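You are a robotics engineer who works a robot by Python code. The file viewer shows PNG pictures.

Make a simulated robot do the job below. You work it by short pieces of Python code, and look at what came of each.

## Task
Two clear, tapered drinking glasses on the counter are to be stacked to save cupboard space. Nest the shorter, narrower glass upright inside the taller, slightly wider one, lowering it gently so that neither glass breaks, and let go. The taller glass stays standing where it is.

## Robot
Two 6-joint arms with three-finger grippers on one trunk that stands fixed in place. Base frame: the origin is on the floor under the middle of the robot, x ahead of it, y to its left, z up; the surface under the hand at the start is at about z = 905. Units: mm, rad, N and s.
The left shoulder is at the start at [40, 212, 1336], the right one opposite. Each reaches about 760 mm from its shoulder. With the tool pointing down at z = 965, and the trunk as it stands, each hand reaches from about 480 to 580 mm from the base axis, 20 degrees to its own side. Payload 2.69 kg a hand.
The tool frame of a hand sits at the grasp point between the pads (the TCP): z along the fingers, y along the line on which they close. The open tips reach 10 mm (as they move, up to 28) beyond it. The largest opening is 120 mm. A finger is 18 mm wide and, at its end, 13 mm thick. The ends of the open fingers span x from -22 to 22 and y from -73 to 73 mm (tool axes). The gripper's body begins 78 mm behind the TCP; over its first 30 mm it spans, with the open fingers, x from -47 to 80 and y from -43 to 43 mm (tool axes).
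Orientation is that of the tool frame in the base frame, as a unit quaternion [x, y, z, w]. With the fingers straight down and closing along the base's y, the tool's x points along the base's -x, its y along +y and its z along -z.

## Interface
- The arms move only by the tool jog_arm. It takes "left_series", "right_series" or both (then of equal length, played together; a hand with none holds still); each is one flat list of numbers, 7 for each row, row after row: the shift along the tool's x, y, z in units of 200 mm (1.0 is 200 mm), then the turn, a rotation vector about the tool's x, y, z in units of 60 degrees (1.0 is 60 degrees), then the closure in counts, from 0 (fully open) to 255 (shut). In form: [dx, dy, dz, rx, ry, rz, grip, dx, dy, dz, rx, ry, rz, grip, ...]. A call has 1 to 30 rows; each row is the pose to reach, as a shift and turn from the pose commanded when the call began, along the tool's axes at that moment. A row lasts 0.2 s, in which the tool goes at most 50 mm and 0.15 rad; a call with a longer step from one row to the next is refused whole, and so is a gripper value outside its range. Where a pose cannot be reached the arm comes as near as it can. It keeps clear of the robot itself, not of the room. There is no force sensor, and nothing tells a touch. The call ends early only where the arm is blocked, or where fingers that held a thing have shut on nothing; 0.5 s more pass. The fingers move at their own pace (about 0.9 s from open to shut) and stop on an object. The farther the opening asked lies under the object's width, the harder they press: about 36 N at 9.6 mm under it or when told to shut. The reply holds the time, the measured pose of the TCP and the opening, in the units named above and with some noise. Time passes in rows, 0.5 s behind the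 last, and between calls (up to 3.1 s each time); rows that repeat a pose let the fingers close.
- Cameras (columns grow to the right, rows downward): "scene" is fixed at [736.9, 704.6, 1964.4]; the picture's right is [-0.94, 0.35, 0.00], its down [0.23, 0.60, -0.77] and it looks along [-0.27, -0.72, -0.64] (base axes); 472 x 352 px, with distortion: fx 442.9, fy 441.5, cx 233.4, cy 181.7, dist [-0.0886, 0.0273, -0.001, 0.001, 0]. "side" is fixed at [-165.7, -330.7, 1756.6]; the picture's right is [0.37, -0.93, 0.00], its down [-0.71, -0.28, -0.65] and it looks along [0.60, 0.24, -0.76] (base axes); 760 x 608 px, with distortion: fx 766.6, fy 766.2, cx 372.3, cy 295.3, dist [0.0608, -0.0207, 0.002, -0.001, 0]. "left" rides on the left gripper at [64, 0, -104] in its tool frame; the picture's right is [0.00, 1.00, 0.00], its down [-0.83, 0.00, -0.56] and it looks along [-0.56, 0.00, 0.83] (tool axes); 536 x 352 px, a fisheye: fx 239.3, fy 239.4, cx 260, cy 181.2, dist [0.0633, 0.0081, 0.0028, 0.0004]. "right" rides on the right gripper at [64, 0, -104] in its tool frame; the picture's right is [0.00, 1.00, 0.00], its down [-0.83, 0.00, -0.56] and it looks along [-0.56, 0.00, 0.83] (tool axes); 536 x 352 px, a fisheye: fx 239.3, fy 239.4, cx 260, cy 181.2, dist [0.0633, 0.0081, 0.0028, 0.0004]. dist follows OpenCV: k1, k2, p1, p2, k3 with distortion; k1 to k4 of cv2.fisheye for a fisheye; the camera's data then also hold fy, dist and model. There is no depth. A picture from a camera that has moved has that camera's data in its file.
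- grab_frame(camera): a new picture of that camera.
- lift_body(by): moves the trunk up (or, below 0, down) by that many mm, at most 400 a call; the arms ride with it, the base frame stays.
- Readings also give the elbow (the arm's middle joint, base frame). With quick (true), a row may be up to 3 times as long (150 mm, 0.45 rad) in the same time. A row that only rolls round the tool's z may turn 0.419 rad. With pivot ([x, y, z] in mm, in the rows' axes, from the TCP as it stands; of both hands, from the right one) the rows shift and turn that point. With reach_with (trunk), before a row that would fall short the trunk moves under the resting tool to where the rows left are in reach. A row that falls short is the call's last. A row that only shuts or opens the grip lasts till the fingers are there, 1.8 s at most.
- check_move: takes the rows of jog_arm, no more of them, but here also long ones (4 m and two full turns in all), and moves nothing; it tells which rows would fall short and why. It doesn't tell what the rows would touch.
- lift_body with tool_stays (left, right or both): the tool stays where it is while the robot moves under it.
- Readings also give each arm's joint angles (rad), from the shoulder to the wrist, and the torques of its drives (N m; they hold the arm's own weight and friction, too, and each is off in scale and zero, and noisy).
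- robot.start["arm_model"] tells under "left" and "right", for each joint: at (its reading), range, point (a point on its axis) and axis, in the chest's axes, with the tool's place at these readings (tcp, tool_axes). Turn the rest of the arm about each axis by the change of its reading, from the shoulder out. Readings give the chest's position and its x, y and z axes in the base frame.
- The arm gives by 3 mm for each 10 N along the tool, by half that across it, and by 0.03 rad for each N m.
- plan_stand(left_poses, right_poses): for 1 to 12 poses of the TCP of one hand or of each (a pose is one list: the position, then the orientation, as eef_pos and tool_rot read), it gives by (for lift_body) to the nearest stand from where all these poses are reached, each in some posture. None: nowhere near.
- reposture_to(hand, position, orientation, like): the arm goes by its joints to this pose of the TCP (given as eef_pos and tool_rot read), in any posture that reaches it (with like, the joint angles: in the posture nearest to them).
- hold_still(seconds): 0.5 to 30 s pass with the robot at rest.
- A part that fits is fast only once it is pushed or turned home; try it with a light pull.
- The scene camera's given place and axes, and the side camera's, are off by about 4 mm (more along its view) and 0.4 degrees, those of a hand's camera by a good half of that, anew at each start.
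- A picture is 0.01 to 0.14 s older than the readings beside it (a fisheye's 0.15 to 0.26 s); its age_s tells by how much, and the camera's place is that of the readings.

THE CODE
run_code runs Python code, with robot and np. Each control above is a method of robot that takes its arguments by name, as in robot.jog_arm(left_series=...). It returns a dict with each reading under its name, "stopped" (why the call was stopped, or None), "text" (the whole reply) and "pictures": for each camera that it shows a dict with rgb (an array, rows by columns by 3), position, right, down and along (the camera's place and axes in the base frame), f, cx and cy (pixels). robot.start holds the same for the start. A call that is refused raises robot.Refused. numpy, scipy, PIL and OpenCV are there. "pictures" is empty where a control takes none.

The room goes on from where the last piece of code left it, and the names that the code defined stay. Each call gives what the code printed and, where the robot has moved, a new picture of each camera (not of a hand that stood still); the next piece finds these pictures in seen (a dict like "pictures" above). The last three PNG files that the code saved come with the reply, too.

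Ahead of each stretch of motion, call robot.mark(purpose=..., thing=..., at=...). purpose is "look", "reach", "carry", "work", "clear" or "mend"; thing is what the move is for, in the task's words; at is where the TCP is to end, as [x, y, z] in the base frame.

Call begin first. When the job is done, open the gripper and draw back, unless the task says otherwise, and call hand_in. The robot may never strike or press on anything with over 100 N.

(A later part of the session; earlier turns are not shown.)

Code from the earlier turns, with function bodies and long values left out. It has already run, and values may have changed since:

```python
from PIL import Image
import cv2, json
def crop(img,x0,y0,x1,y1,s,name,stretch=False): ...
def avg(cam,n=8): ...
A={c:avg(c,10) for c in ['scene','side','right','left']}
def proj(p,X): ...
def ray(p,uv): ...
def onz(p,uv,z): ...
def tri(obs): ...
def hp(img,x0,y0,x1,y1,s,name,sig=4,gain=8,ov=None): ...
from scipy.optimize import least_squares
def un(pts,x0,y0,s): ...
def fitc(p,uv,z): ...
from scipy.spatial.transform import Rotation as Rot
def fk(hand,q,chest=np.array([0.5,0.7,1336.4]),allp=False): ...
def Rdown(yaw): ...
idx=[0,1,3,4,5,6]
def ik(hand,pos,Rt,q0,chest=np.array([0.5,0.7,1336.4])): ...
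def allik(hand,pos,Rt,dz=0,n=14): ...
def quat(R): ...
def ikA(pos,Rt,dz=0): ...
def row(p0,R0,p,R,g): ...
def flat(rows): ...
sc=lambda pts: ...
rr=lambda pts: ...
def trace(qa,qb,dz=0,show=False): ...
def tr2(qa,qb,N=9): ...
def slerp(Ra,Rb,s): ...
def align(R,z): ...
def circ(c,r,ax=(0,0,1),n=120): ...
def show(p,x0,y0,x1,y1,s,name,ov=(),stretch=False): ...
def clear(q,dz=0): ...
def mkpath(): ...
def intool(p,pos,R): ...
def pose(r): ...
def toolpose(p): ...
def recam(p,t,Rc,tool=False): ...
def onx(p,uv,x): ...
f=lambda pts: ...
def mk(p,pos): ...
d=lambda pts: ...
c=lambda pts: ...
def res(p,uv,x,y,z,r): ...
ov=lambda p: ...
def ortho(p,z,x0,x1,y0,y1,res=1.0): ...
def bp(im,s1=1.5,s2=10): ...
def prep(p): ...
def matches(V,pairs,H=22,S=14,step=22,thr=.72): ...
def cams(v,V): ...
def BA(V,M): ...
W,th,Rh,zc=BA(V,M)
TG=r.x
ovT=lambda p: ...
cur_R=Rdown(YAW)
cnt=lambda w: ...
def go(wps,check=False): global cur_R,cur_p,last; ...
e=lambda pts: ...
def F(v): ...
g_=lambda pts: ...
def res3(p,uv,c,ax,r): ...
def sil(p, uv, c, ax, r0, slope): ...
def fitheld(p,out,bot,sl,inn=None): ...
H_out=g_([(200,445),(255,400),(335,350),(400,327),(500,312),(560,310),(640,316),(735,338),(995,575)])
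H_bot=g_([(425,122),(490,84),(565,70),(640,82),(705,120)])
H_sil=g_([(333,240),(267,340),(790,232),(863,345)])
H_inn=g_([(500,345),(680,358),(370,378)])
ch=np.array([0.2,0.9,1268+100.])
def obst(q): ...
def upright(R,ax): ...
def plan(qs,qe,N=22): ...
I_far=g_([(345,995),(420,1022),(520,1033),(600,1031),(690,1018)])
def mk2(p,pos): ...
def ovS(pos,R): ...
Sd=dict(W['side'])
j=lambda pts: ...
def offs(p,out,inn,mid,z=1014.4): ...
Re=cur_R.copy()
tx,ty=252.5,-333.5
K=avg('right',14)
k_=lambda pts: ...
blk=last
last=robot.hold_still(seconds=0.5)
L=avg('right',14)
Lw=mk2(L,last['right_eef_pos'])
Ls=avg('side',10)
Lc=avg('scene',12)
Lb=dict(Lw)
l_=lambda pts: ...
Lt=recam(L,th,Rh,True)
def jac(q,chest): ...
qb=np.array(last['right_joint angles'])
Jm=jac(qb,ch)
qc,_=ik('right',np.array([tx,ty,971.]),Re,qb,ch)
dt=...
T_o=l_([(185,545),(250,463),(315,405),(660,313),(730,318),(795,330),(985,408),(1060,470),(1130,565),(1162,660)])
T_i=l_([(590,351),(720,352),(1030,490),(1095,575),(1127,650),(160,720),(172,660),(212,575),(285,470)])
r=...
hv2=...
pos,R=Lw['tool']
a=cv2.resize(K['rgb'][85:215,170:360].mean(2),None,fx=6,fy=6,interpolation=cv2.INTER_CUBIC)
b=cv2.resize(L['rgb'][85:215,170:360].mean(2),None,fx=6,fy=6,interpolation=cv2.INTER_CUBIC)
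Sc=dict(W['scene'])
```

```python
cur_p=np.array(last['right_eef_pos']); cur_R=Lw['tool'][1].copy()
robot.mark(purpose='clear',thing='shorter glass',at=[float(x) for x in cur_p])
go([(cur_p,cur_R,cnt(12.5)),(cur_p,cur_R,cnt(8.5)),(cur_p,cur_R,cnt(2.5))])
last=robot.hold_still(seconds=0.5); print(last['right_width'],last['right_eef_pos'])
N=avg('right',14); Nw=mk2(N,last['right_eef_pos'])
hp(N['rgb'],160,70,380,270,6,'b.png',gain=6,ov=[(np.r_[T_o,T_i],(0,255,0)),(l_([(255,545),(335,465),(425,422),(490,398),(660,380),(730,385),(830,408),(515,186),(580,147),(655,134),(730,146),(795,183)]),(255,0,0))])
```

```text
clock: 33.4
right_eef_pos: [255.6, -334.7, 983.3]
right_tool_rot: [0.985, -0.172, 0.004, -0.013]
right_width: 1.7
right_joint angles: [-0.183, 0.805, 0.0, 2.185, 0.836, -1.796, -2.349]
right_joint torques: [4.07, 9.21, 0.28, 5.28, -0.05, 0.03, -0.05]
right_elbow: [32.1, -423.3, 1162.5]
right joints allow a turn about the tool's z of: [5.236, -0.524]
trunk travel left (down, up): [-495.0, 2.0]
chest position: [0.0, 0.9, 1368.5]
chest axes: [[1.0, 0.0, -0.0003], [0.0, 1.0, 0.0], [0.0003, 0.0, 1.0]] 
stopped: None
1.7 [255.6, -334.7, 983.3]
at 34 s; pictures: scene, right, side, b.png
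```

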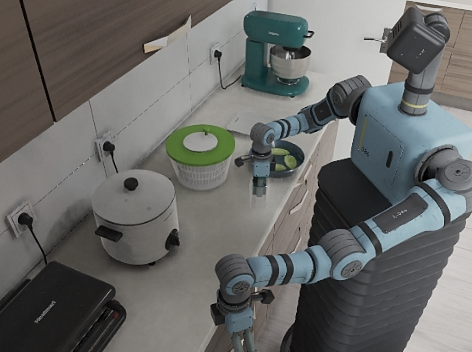

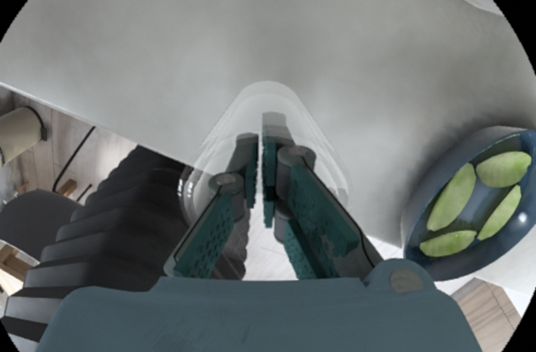

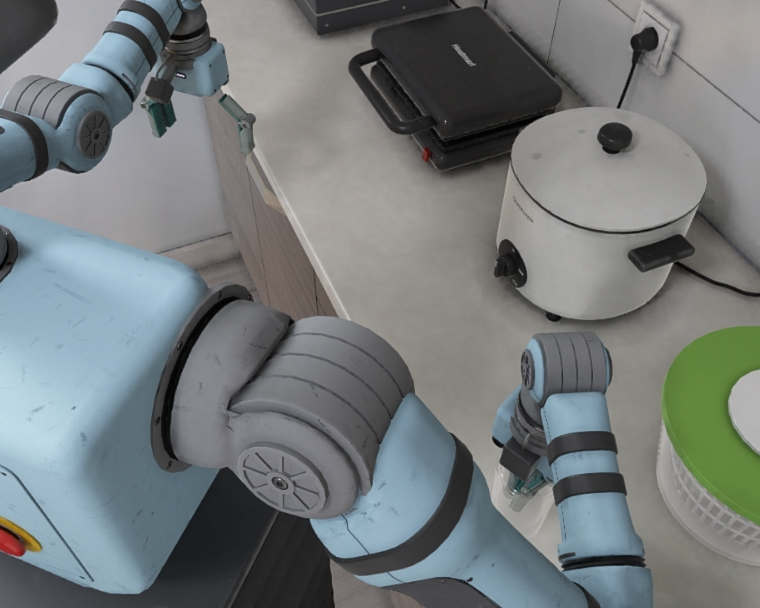

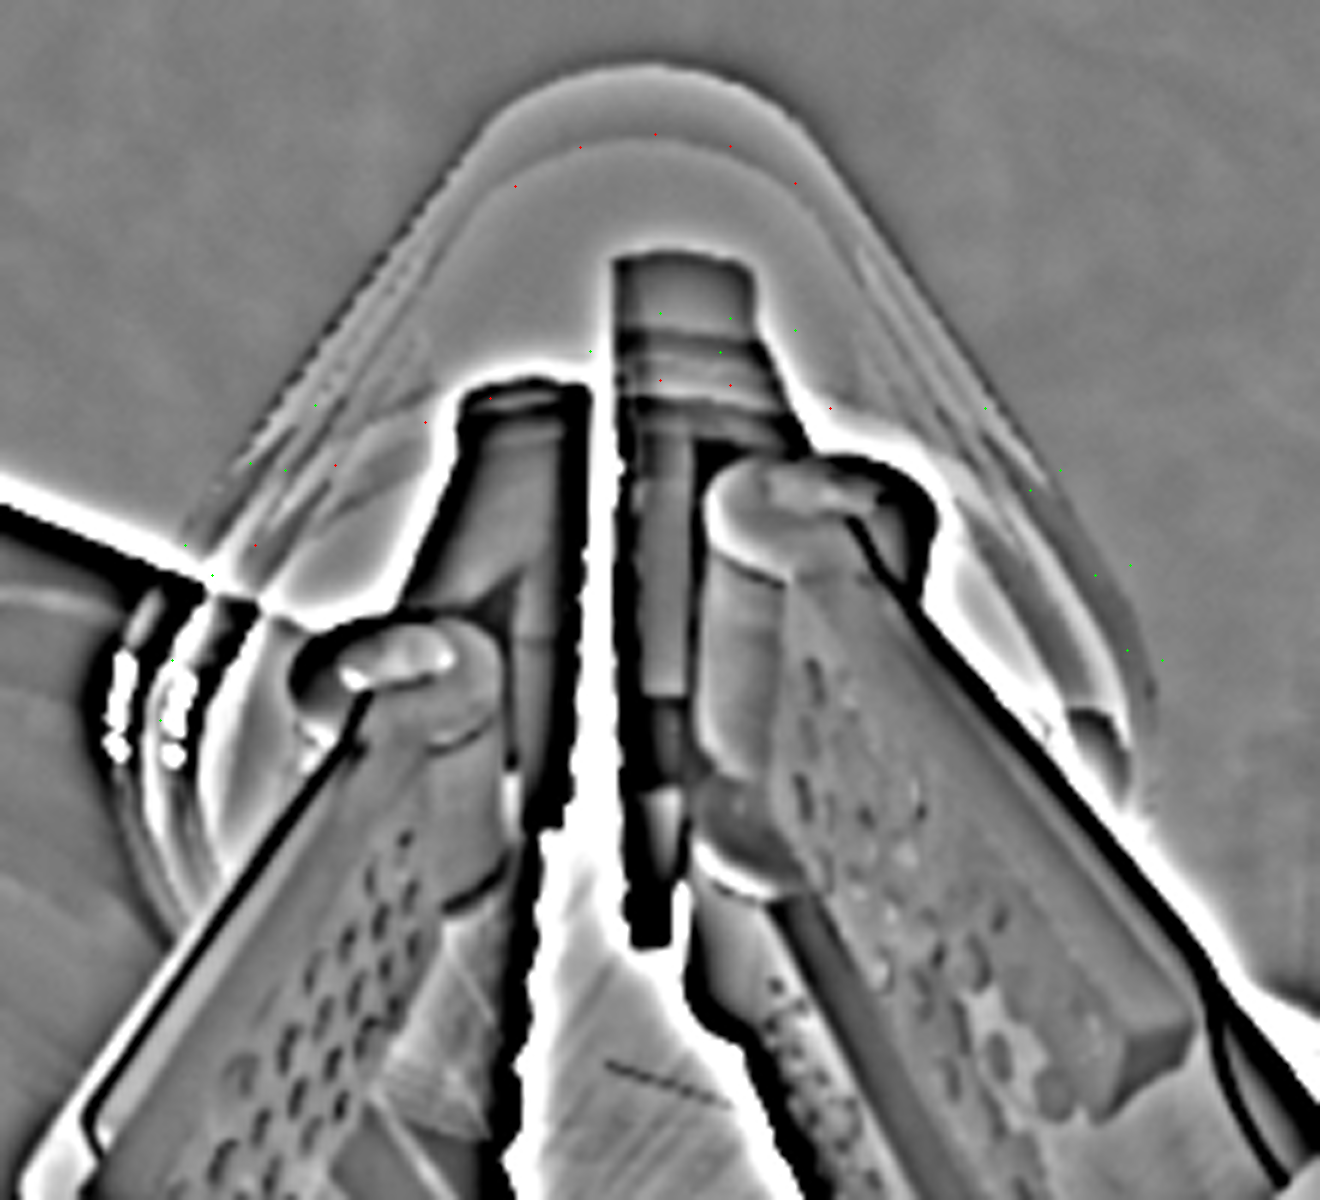

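```python
b=cur_p+cur_R@[-0.5,-1.0,0]; b[2]=0
zs=[987,993,1001,1011,1023,1037,1053,1071,1089,1105,1118,1126,1130]
gs=[cnt(2.5)]*8+[190,125,60,0,0]
robot.mark(purpose='clear',thing='shorter glass',at=[float(b[0]),float(b[1]),1130])
go([(b+[0,0,z],cur_R,g) for z,g in zip(zs,gs)])
O=avg('right',14); Ow=mk2(O,last['right_eef_pos']); Oc=avg('scene',12); Os=avg('side',8)
hp(O['rgb'],210,50,330,170,8,'a.png',gain=6)
show(Ow,210,50,330,170,8,'b.png',[(circ([254.3,-339.5,1014],34.9),(255,0,0)),(circ([254.3,-339.5,1012],30.9),(0,0,255)),(circ([254.3,-339.5,905.3],30.9),(0,255,0))],True)
Sc['rgb']=Oc['rgb']; show(Sc,230,140,295,220,12,'c.png',[],True)
```

```text
clock: 36.9
right_eef_pos: [253.8, -334.5, 1128.9]
right_tool_rot: [0.985, -0.173, 0.004, -0.015]
right_width: 120.1
right_joint angles: [0.098, 1.279, 0.0, 2.409, 1.456, -1.82, -1.958]
right_joint torques: [5.76, 10.44, 0.32, 0.97, -0.03, -0.03, -0.04]
right_elbow: [77.0, -493.7, 1287.1]
right joints allow a turn about the tool's z of: [4.887, -1.047]
trunk travel left (down, up): [-495.0, 2.0]
chest position: [-0.1, 0.7, 1368.5]
chest axes: [[1.0, 0.0, -0.0002], [0.0, 1.0, 0.0001], [0.0002, -0.0001, 1.0]] 
stopped: None
at 37 s; pictures: scene, right, side, a.png, b.png, c.png
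```

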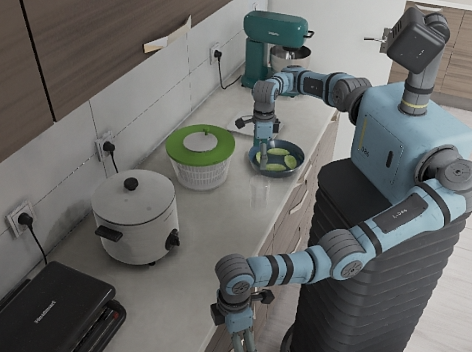

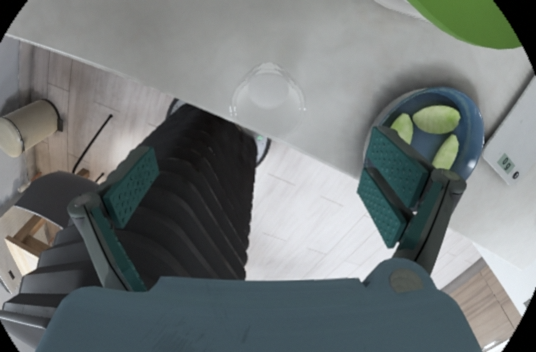

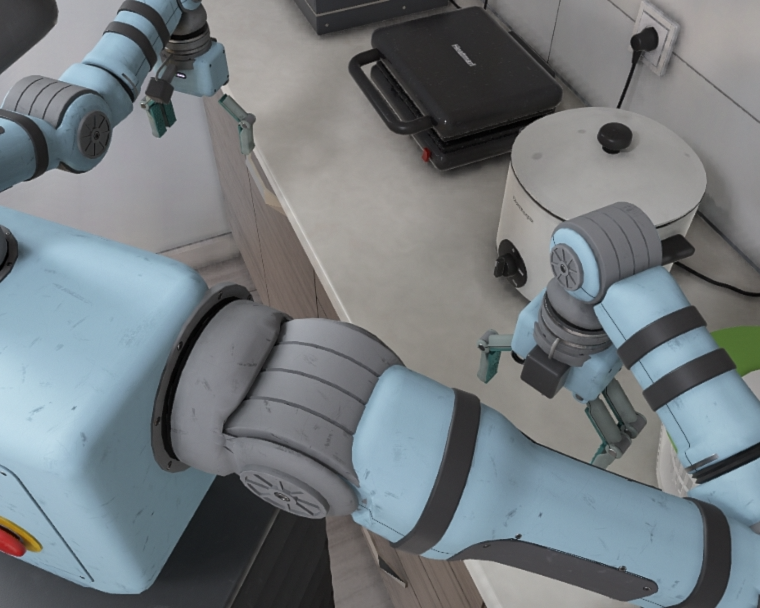

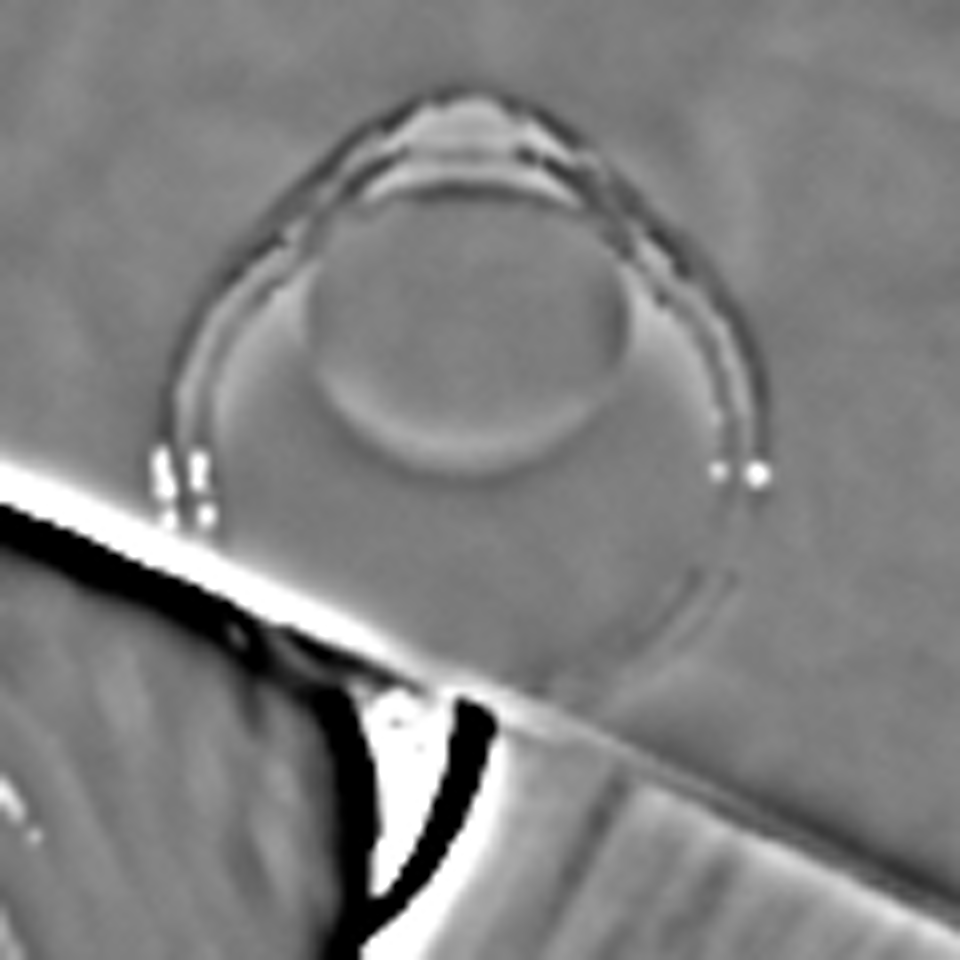

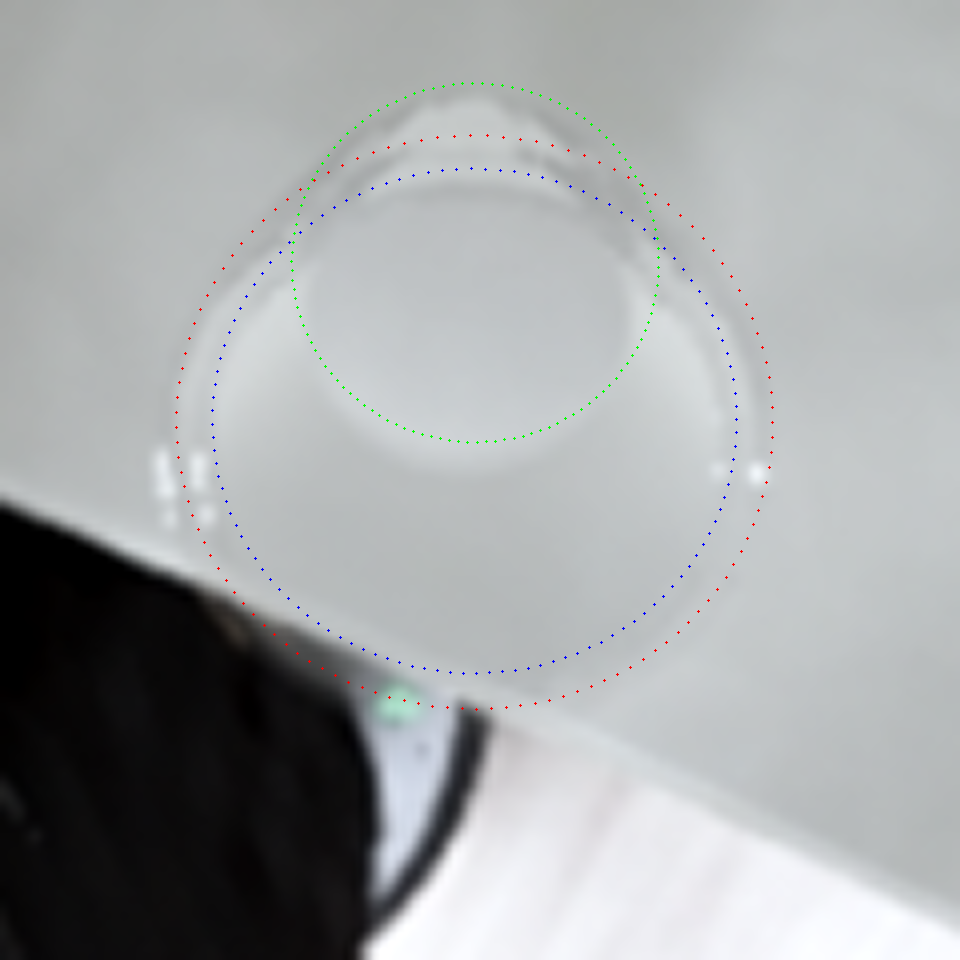

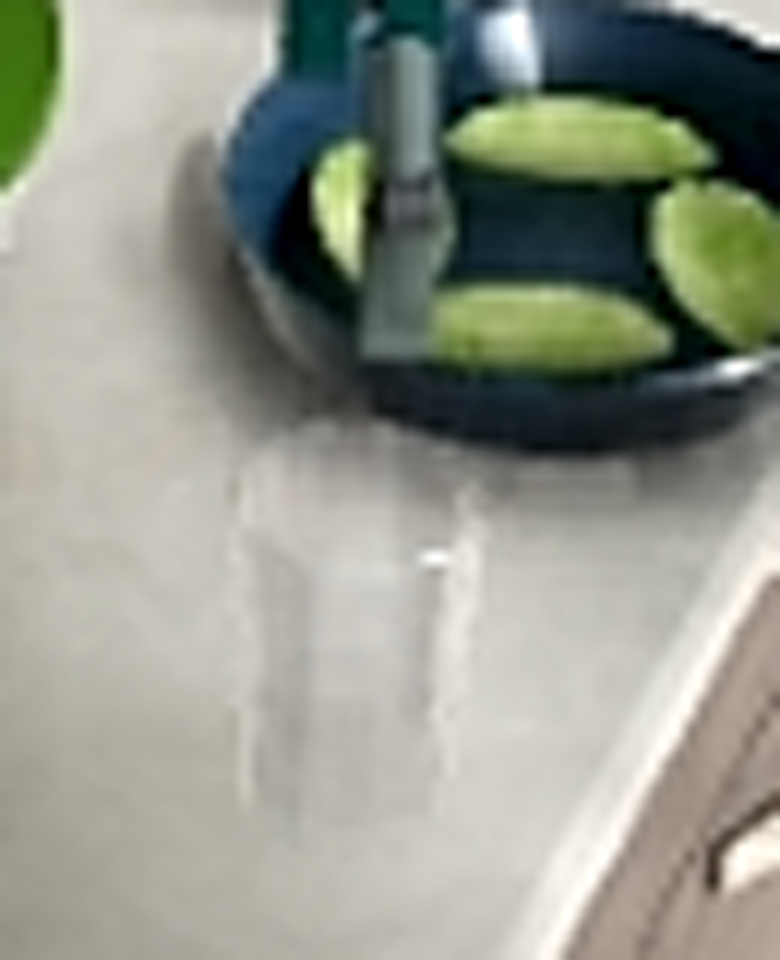

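```python
last=robot.hold_still(seconds=1.0)
Q=avg('right',14); Qw=mk2(Q,last['right_eef_pos']); Qc=avg('scene',10)
hp(Q['rgb'],210,50,330,170,8,'a.png',gain=6)
o_=lambda pts:un(pts,210,50,8)
print('tall',fitc(Qw,o_([(163,470),(170,380),(225,280),(470,150),(705,290),(762,400),(757,474),(725,590),(660,665)]),1014),'short',fitc(Qw,o_([(198,470),(207,380),(255,298),(470,186),(680,310),(726,400),(718,471),(695,580),(630,650)]),1012))
Image.fromarray(cv2.resize(np.clip(128+3*(Qc['rgb']-A['scene']['rgb']),0,255).astype(np.uint8),None,fx=2,fy=2)).save('b.png')
```

```text
tall (array([ 251.9, -337.1,   35.3]), np.float64(0.54)) short (array([ 251.4, -337. ,   31.5]), np.float64(0.59))
at 38 s; pictures: scene, side, a.png, b.png
```

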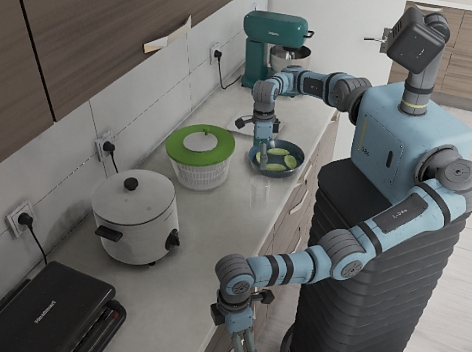

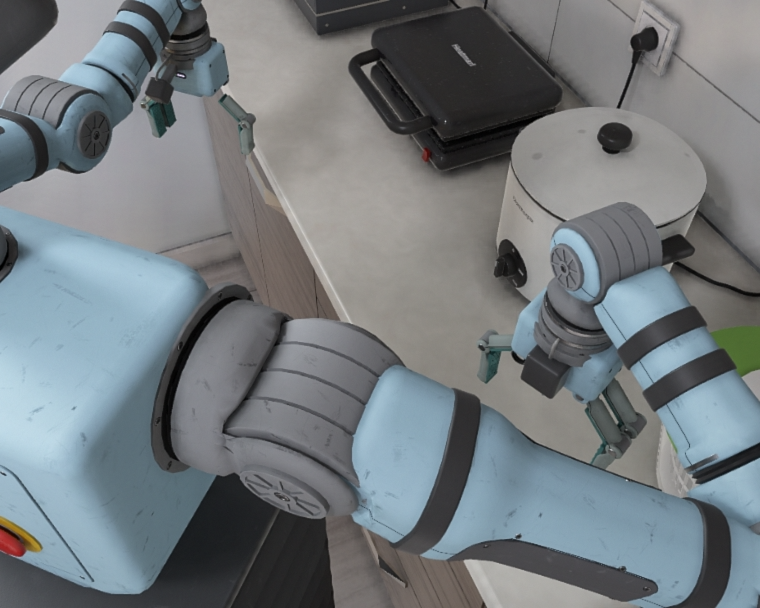

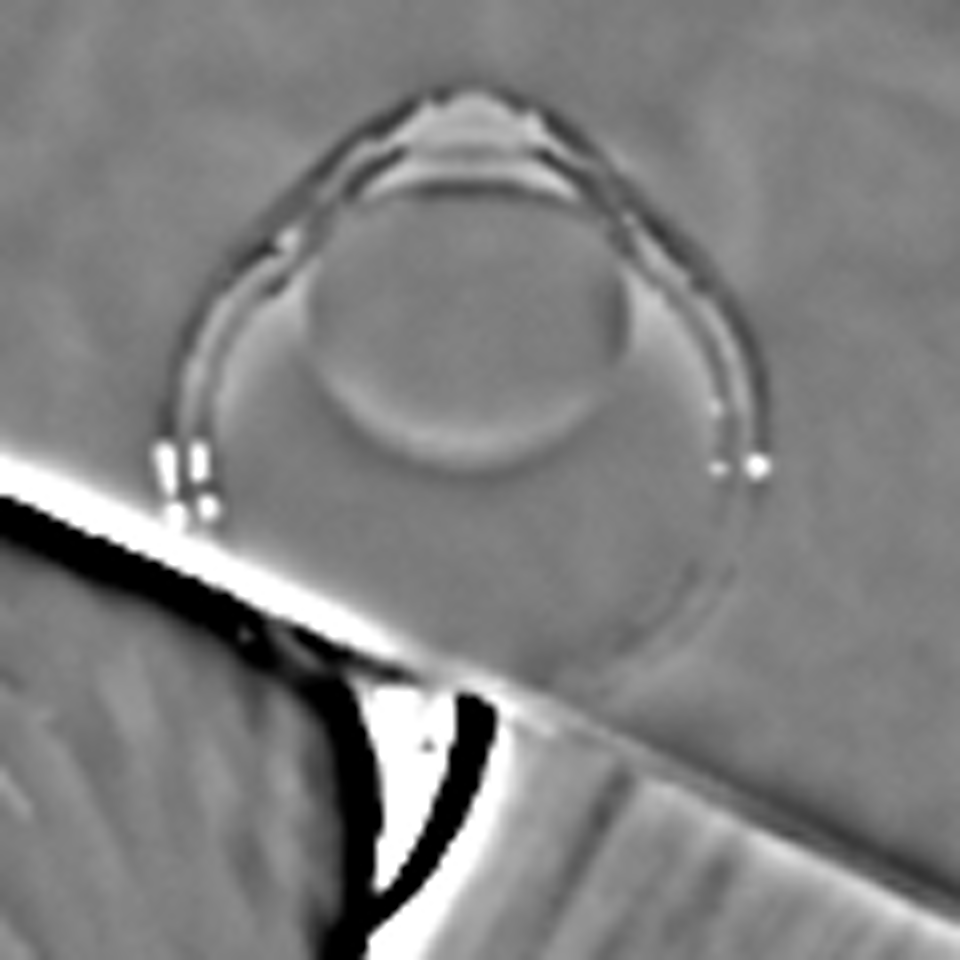

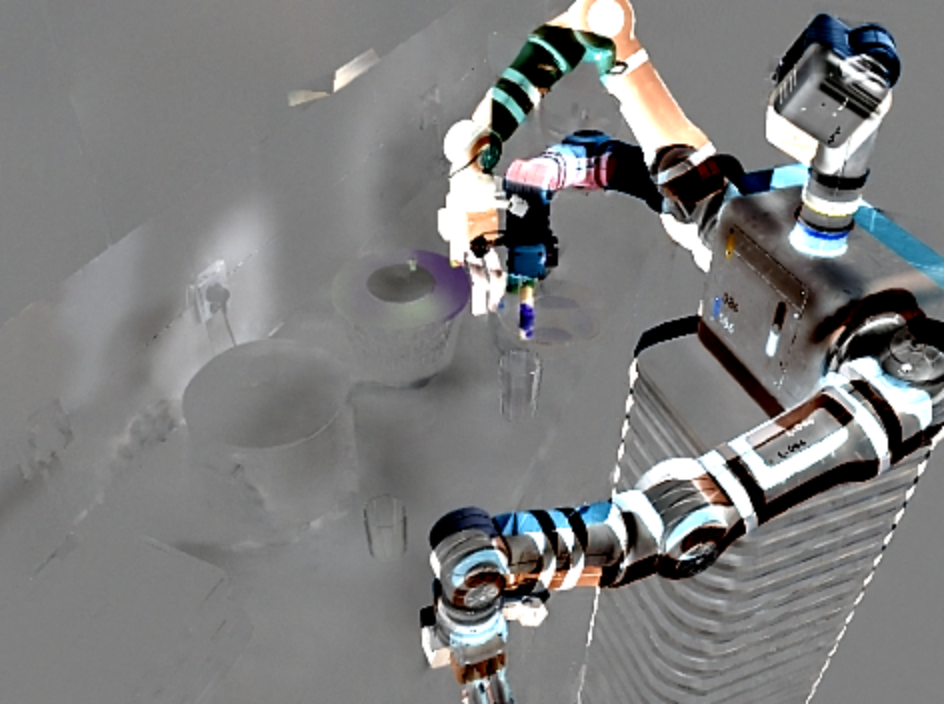

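Request:
hand_in()

```text
Handed in.
```

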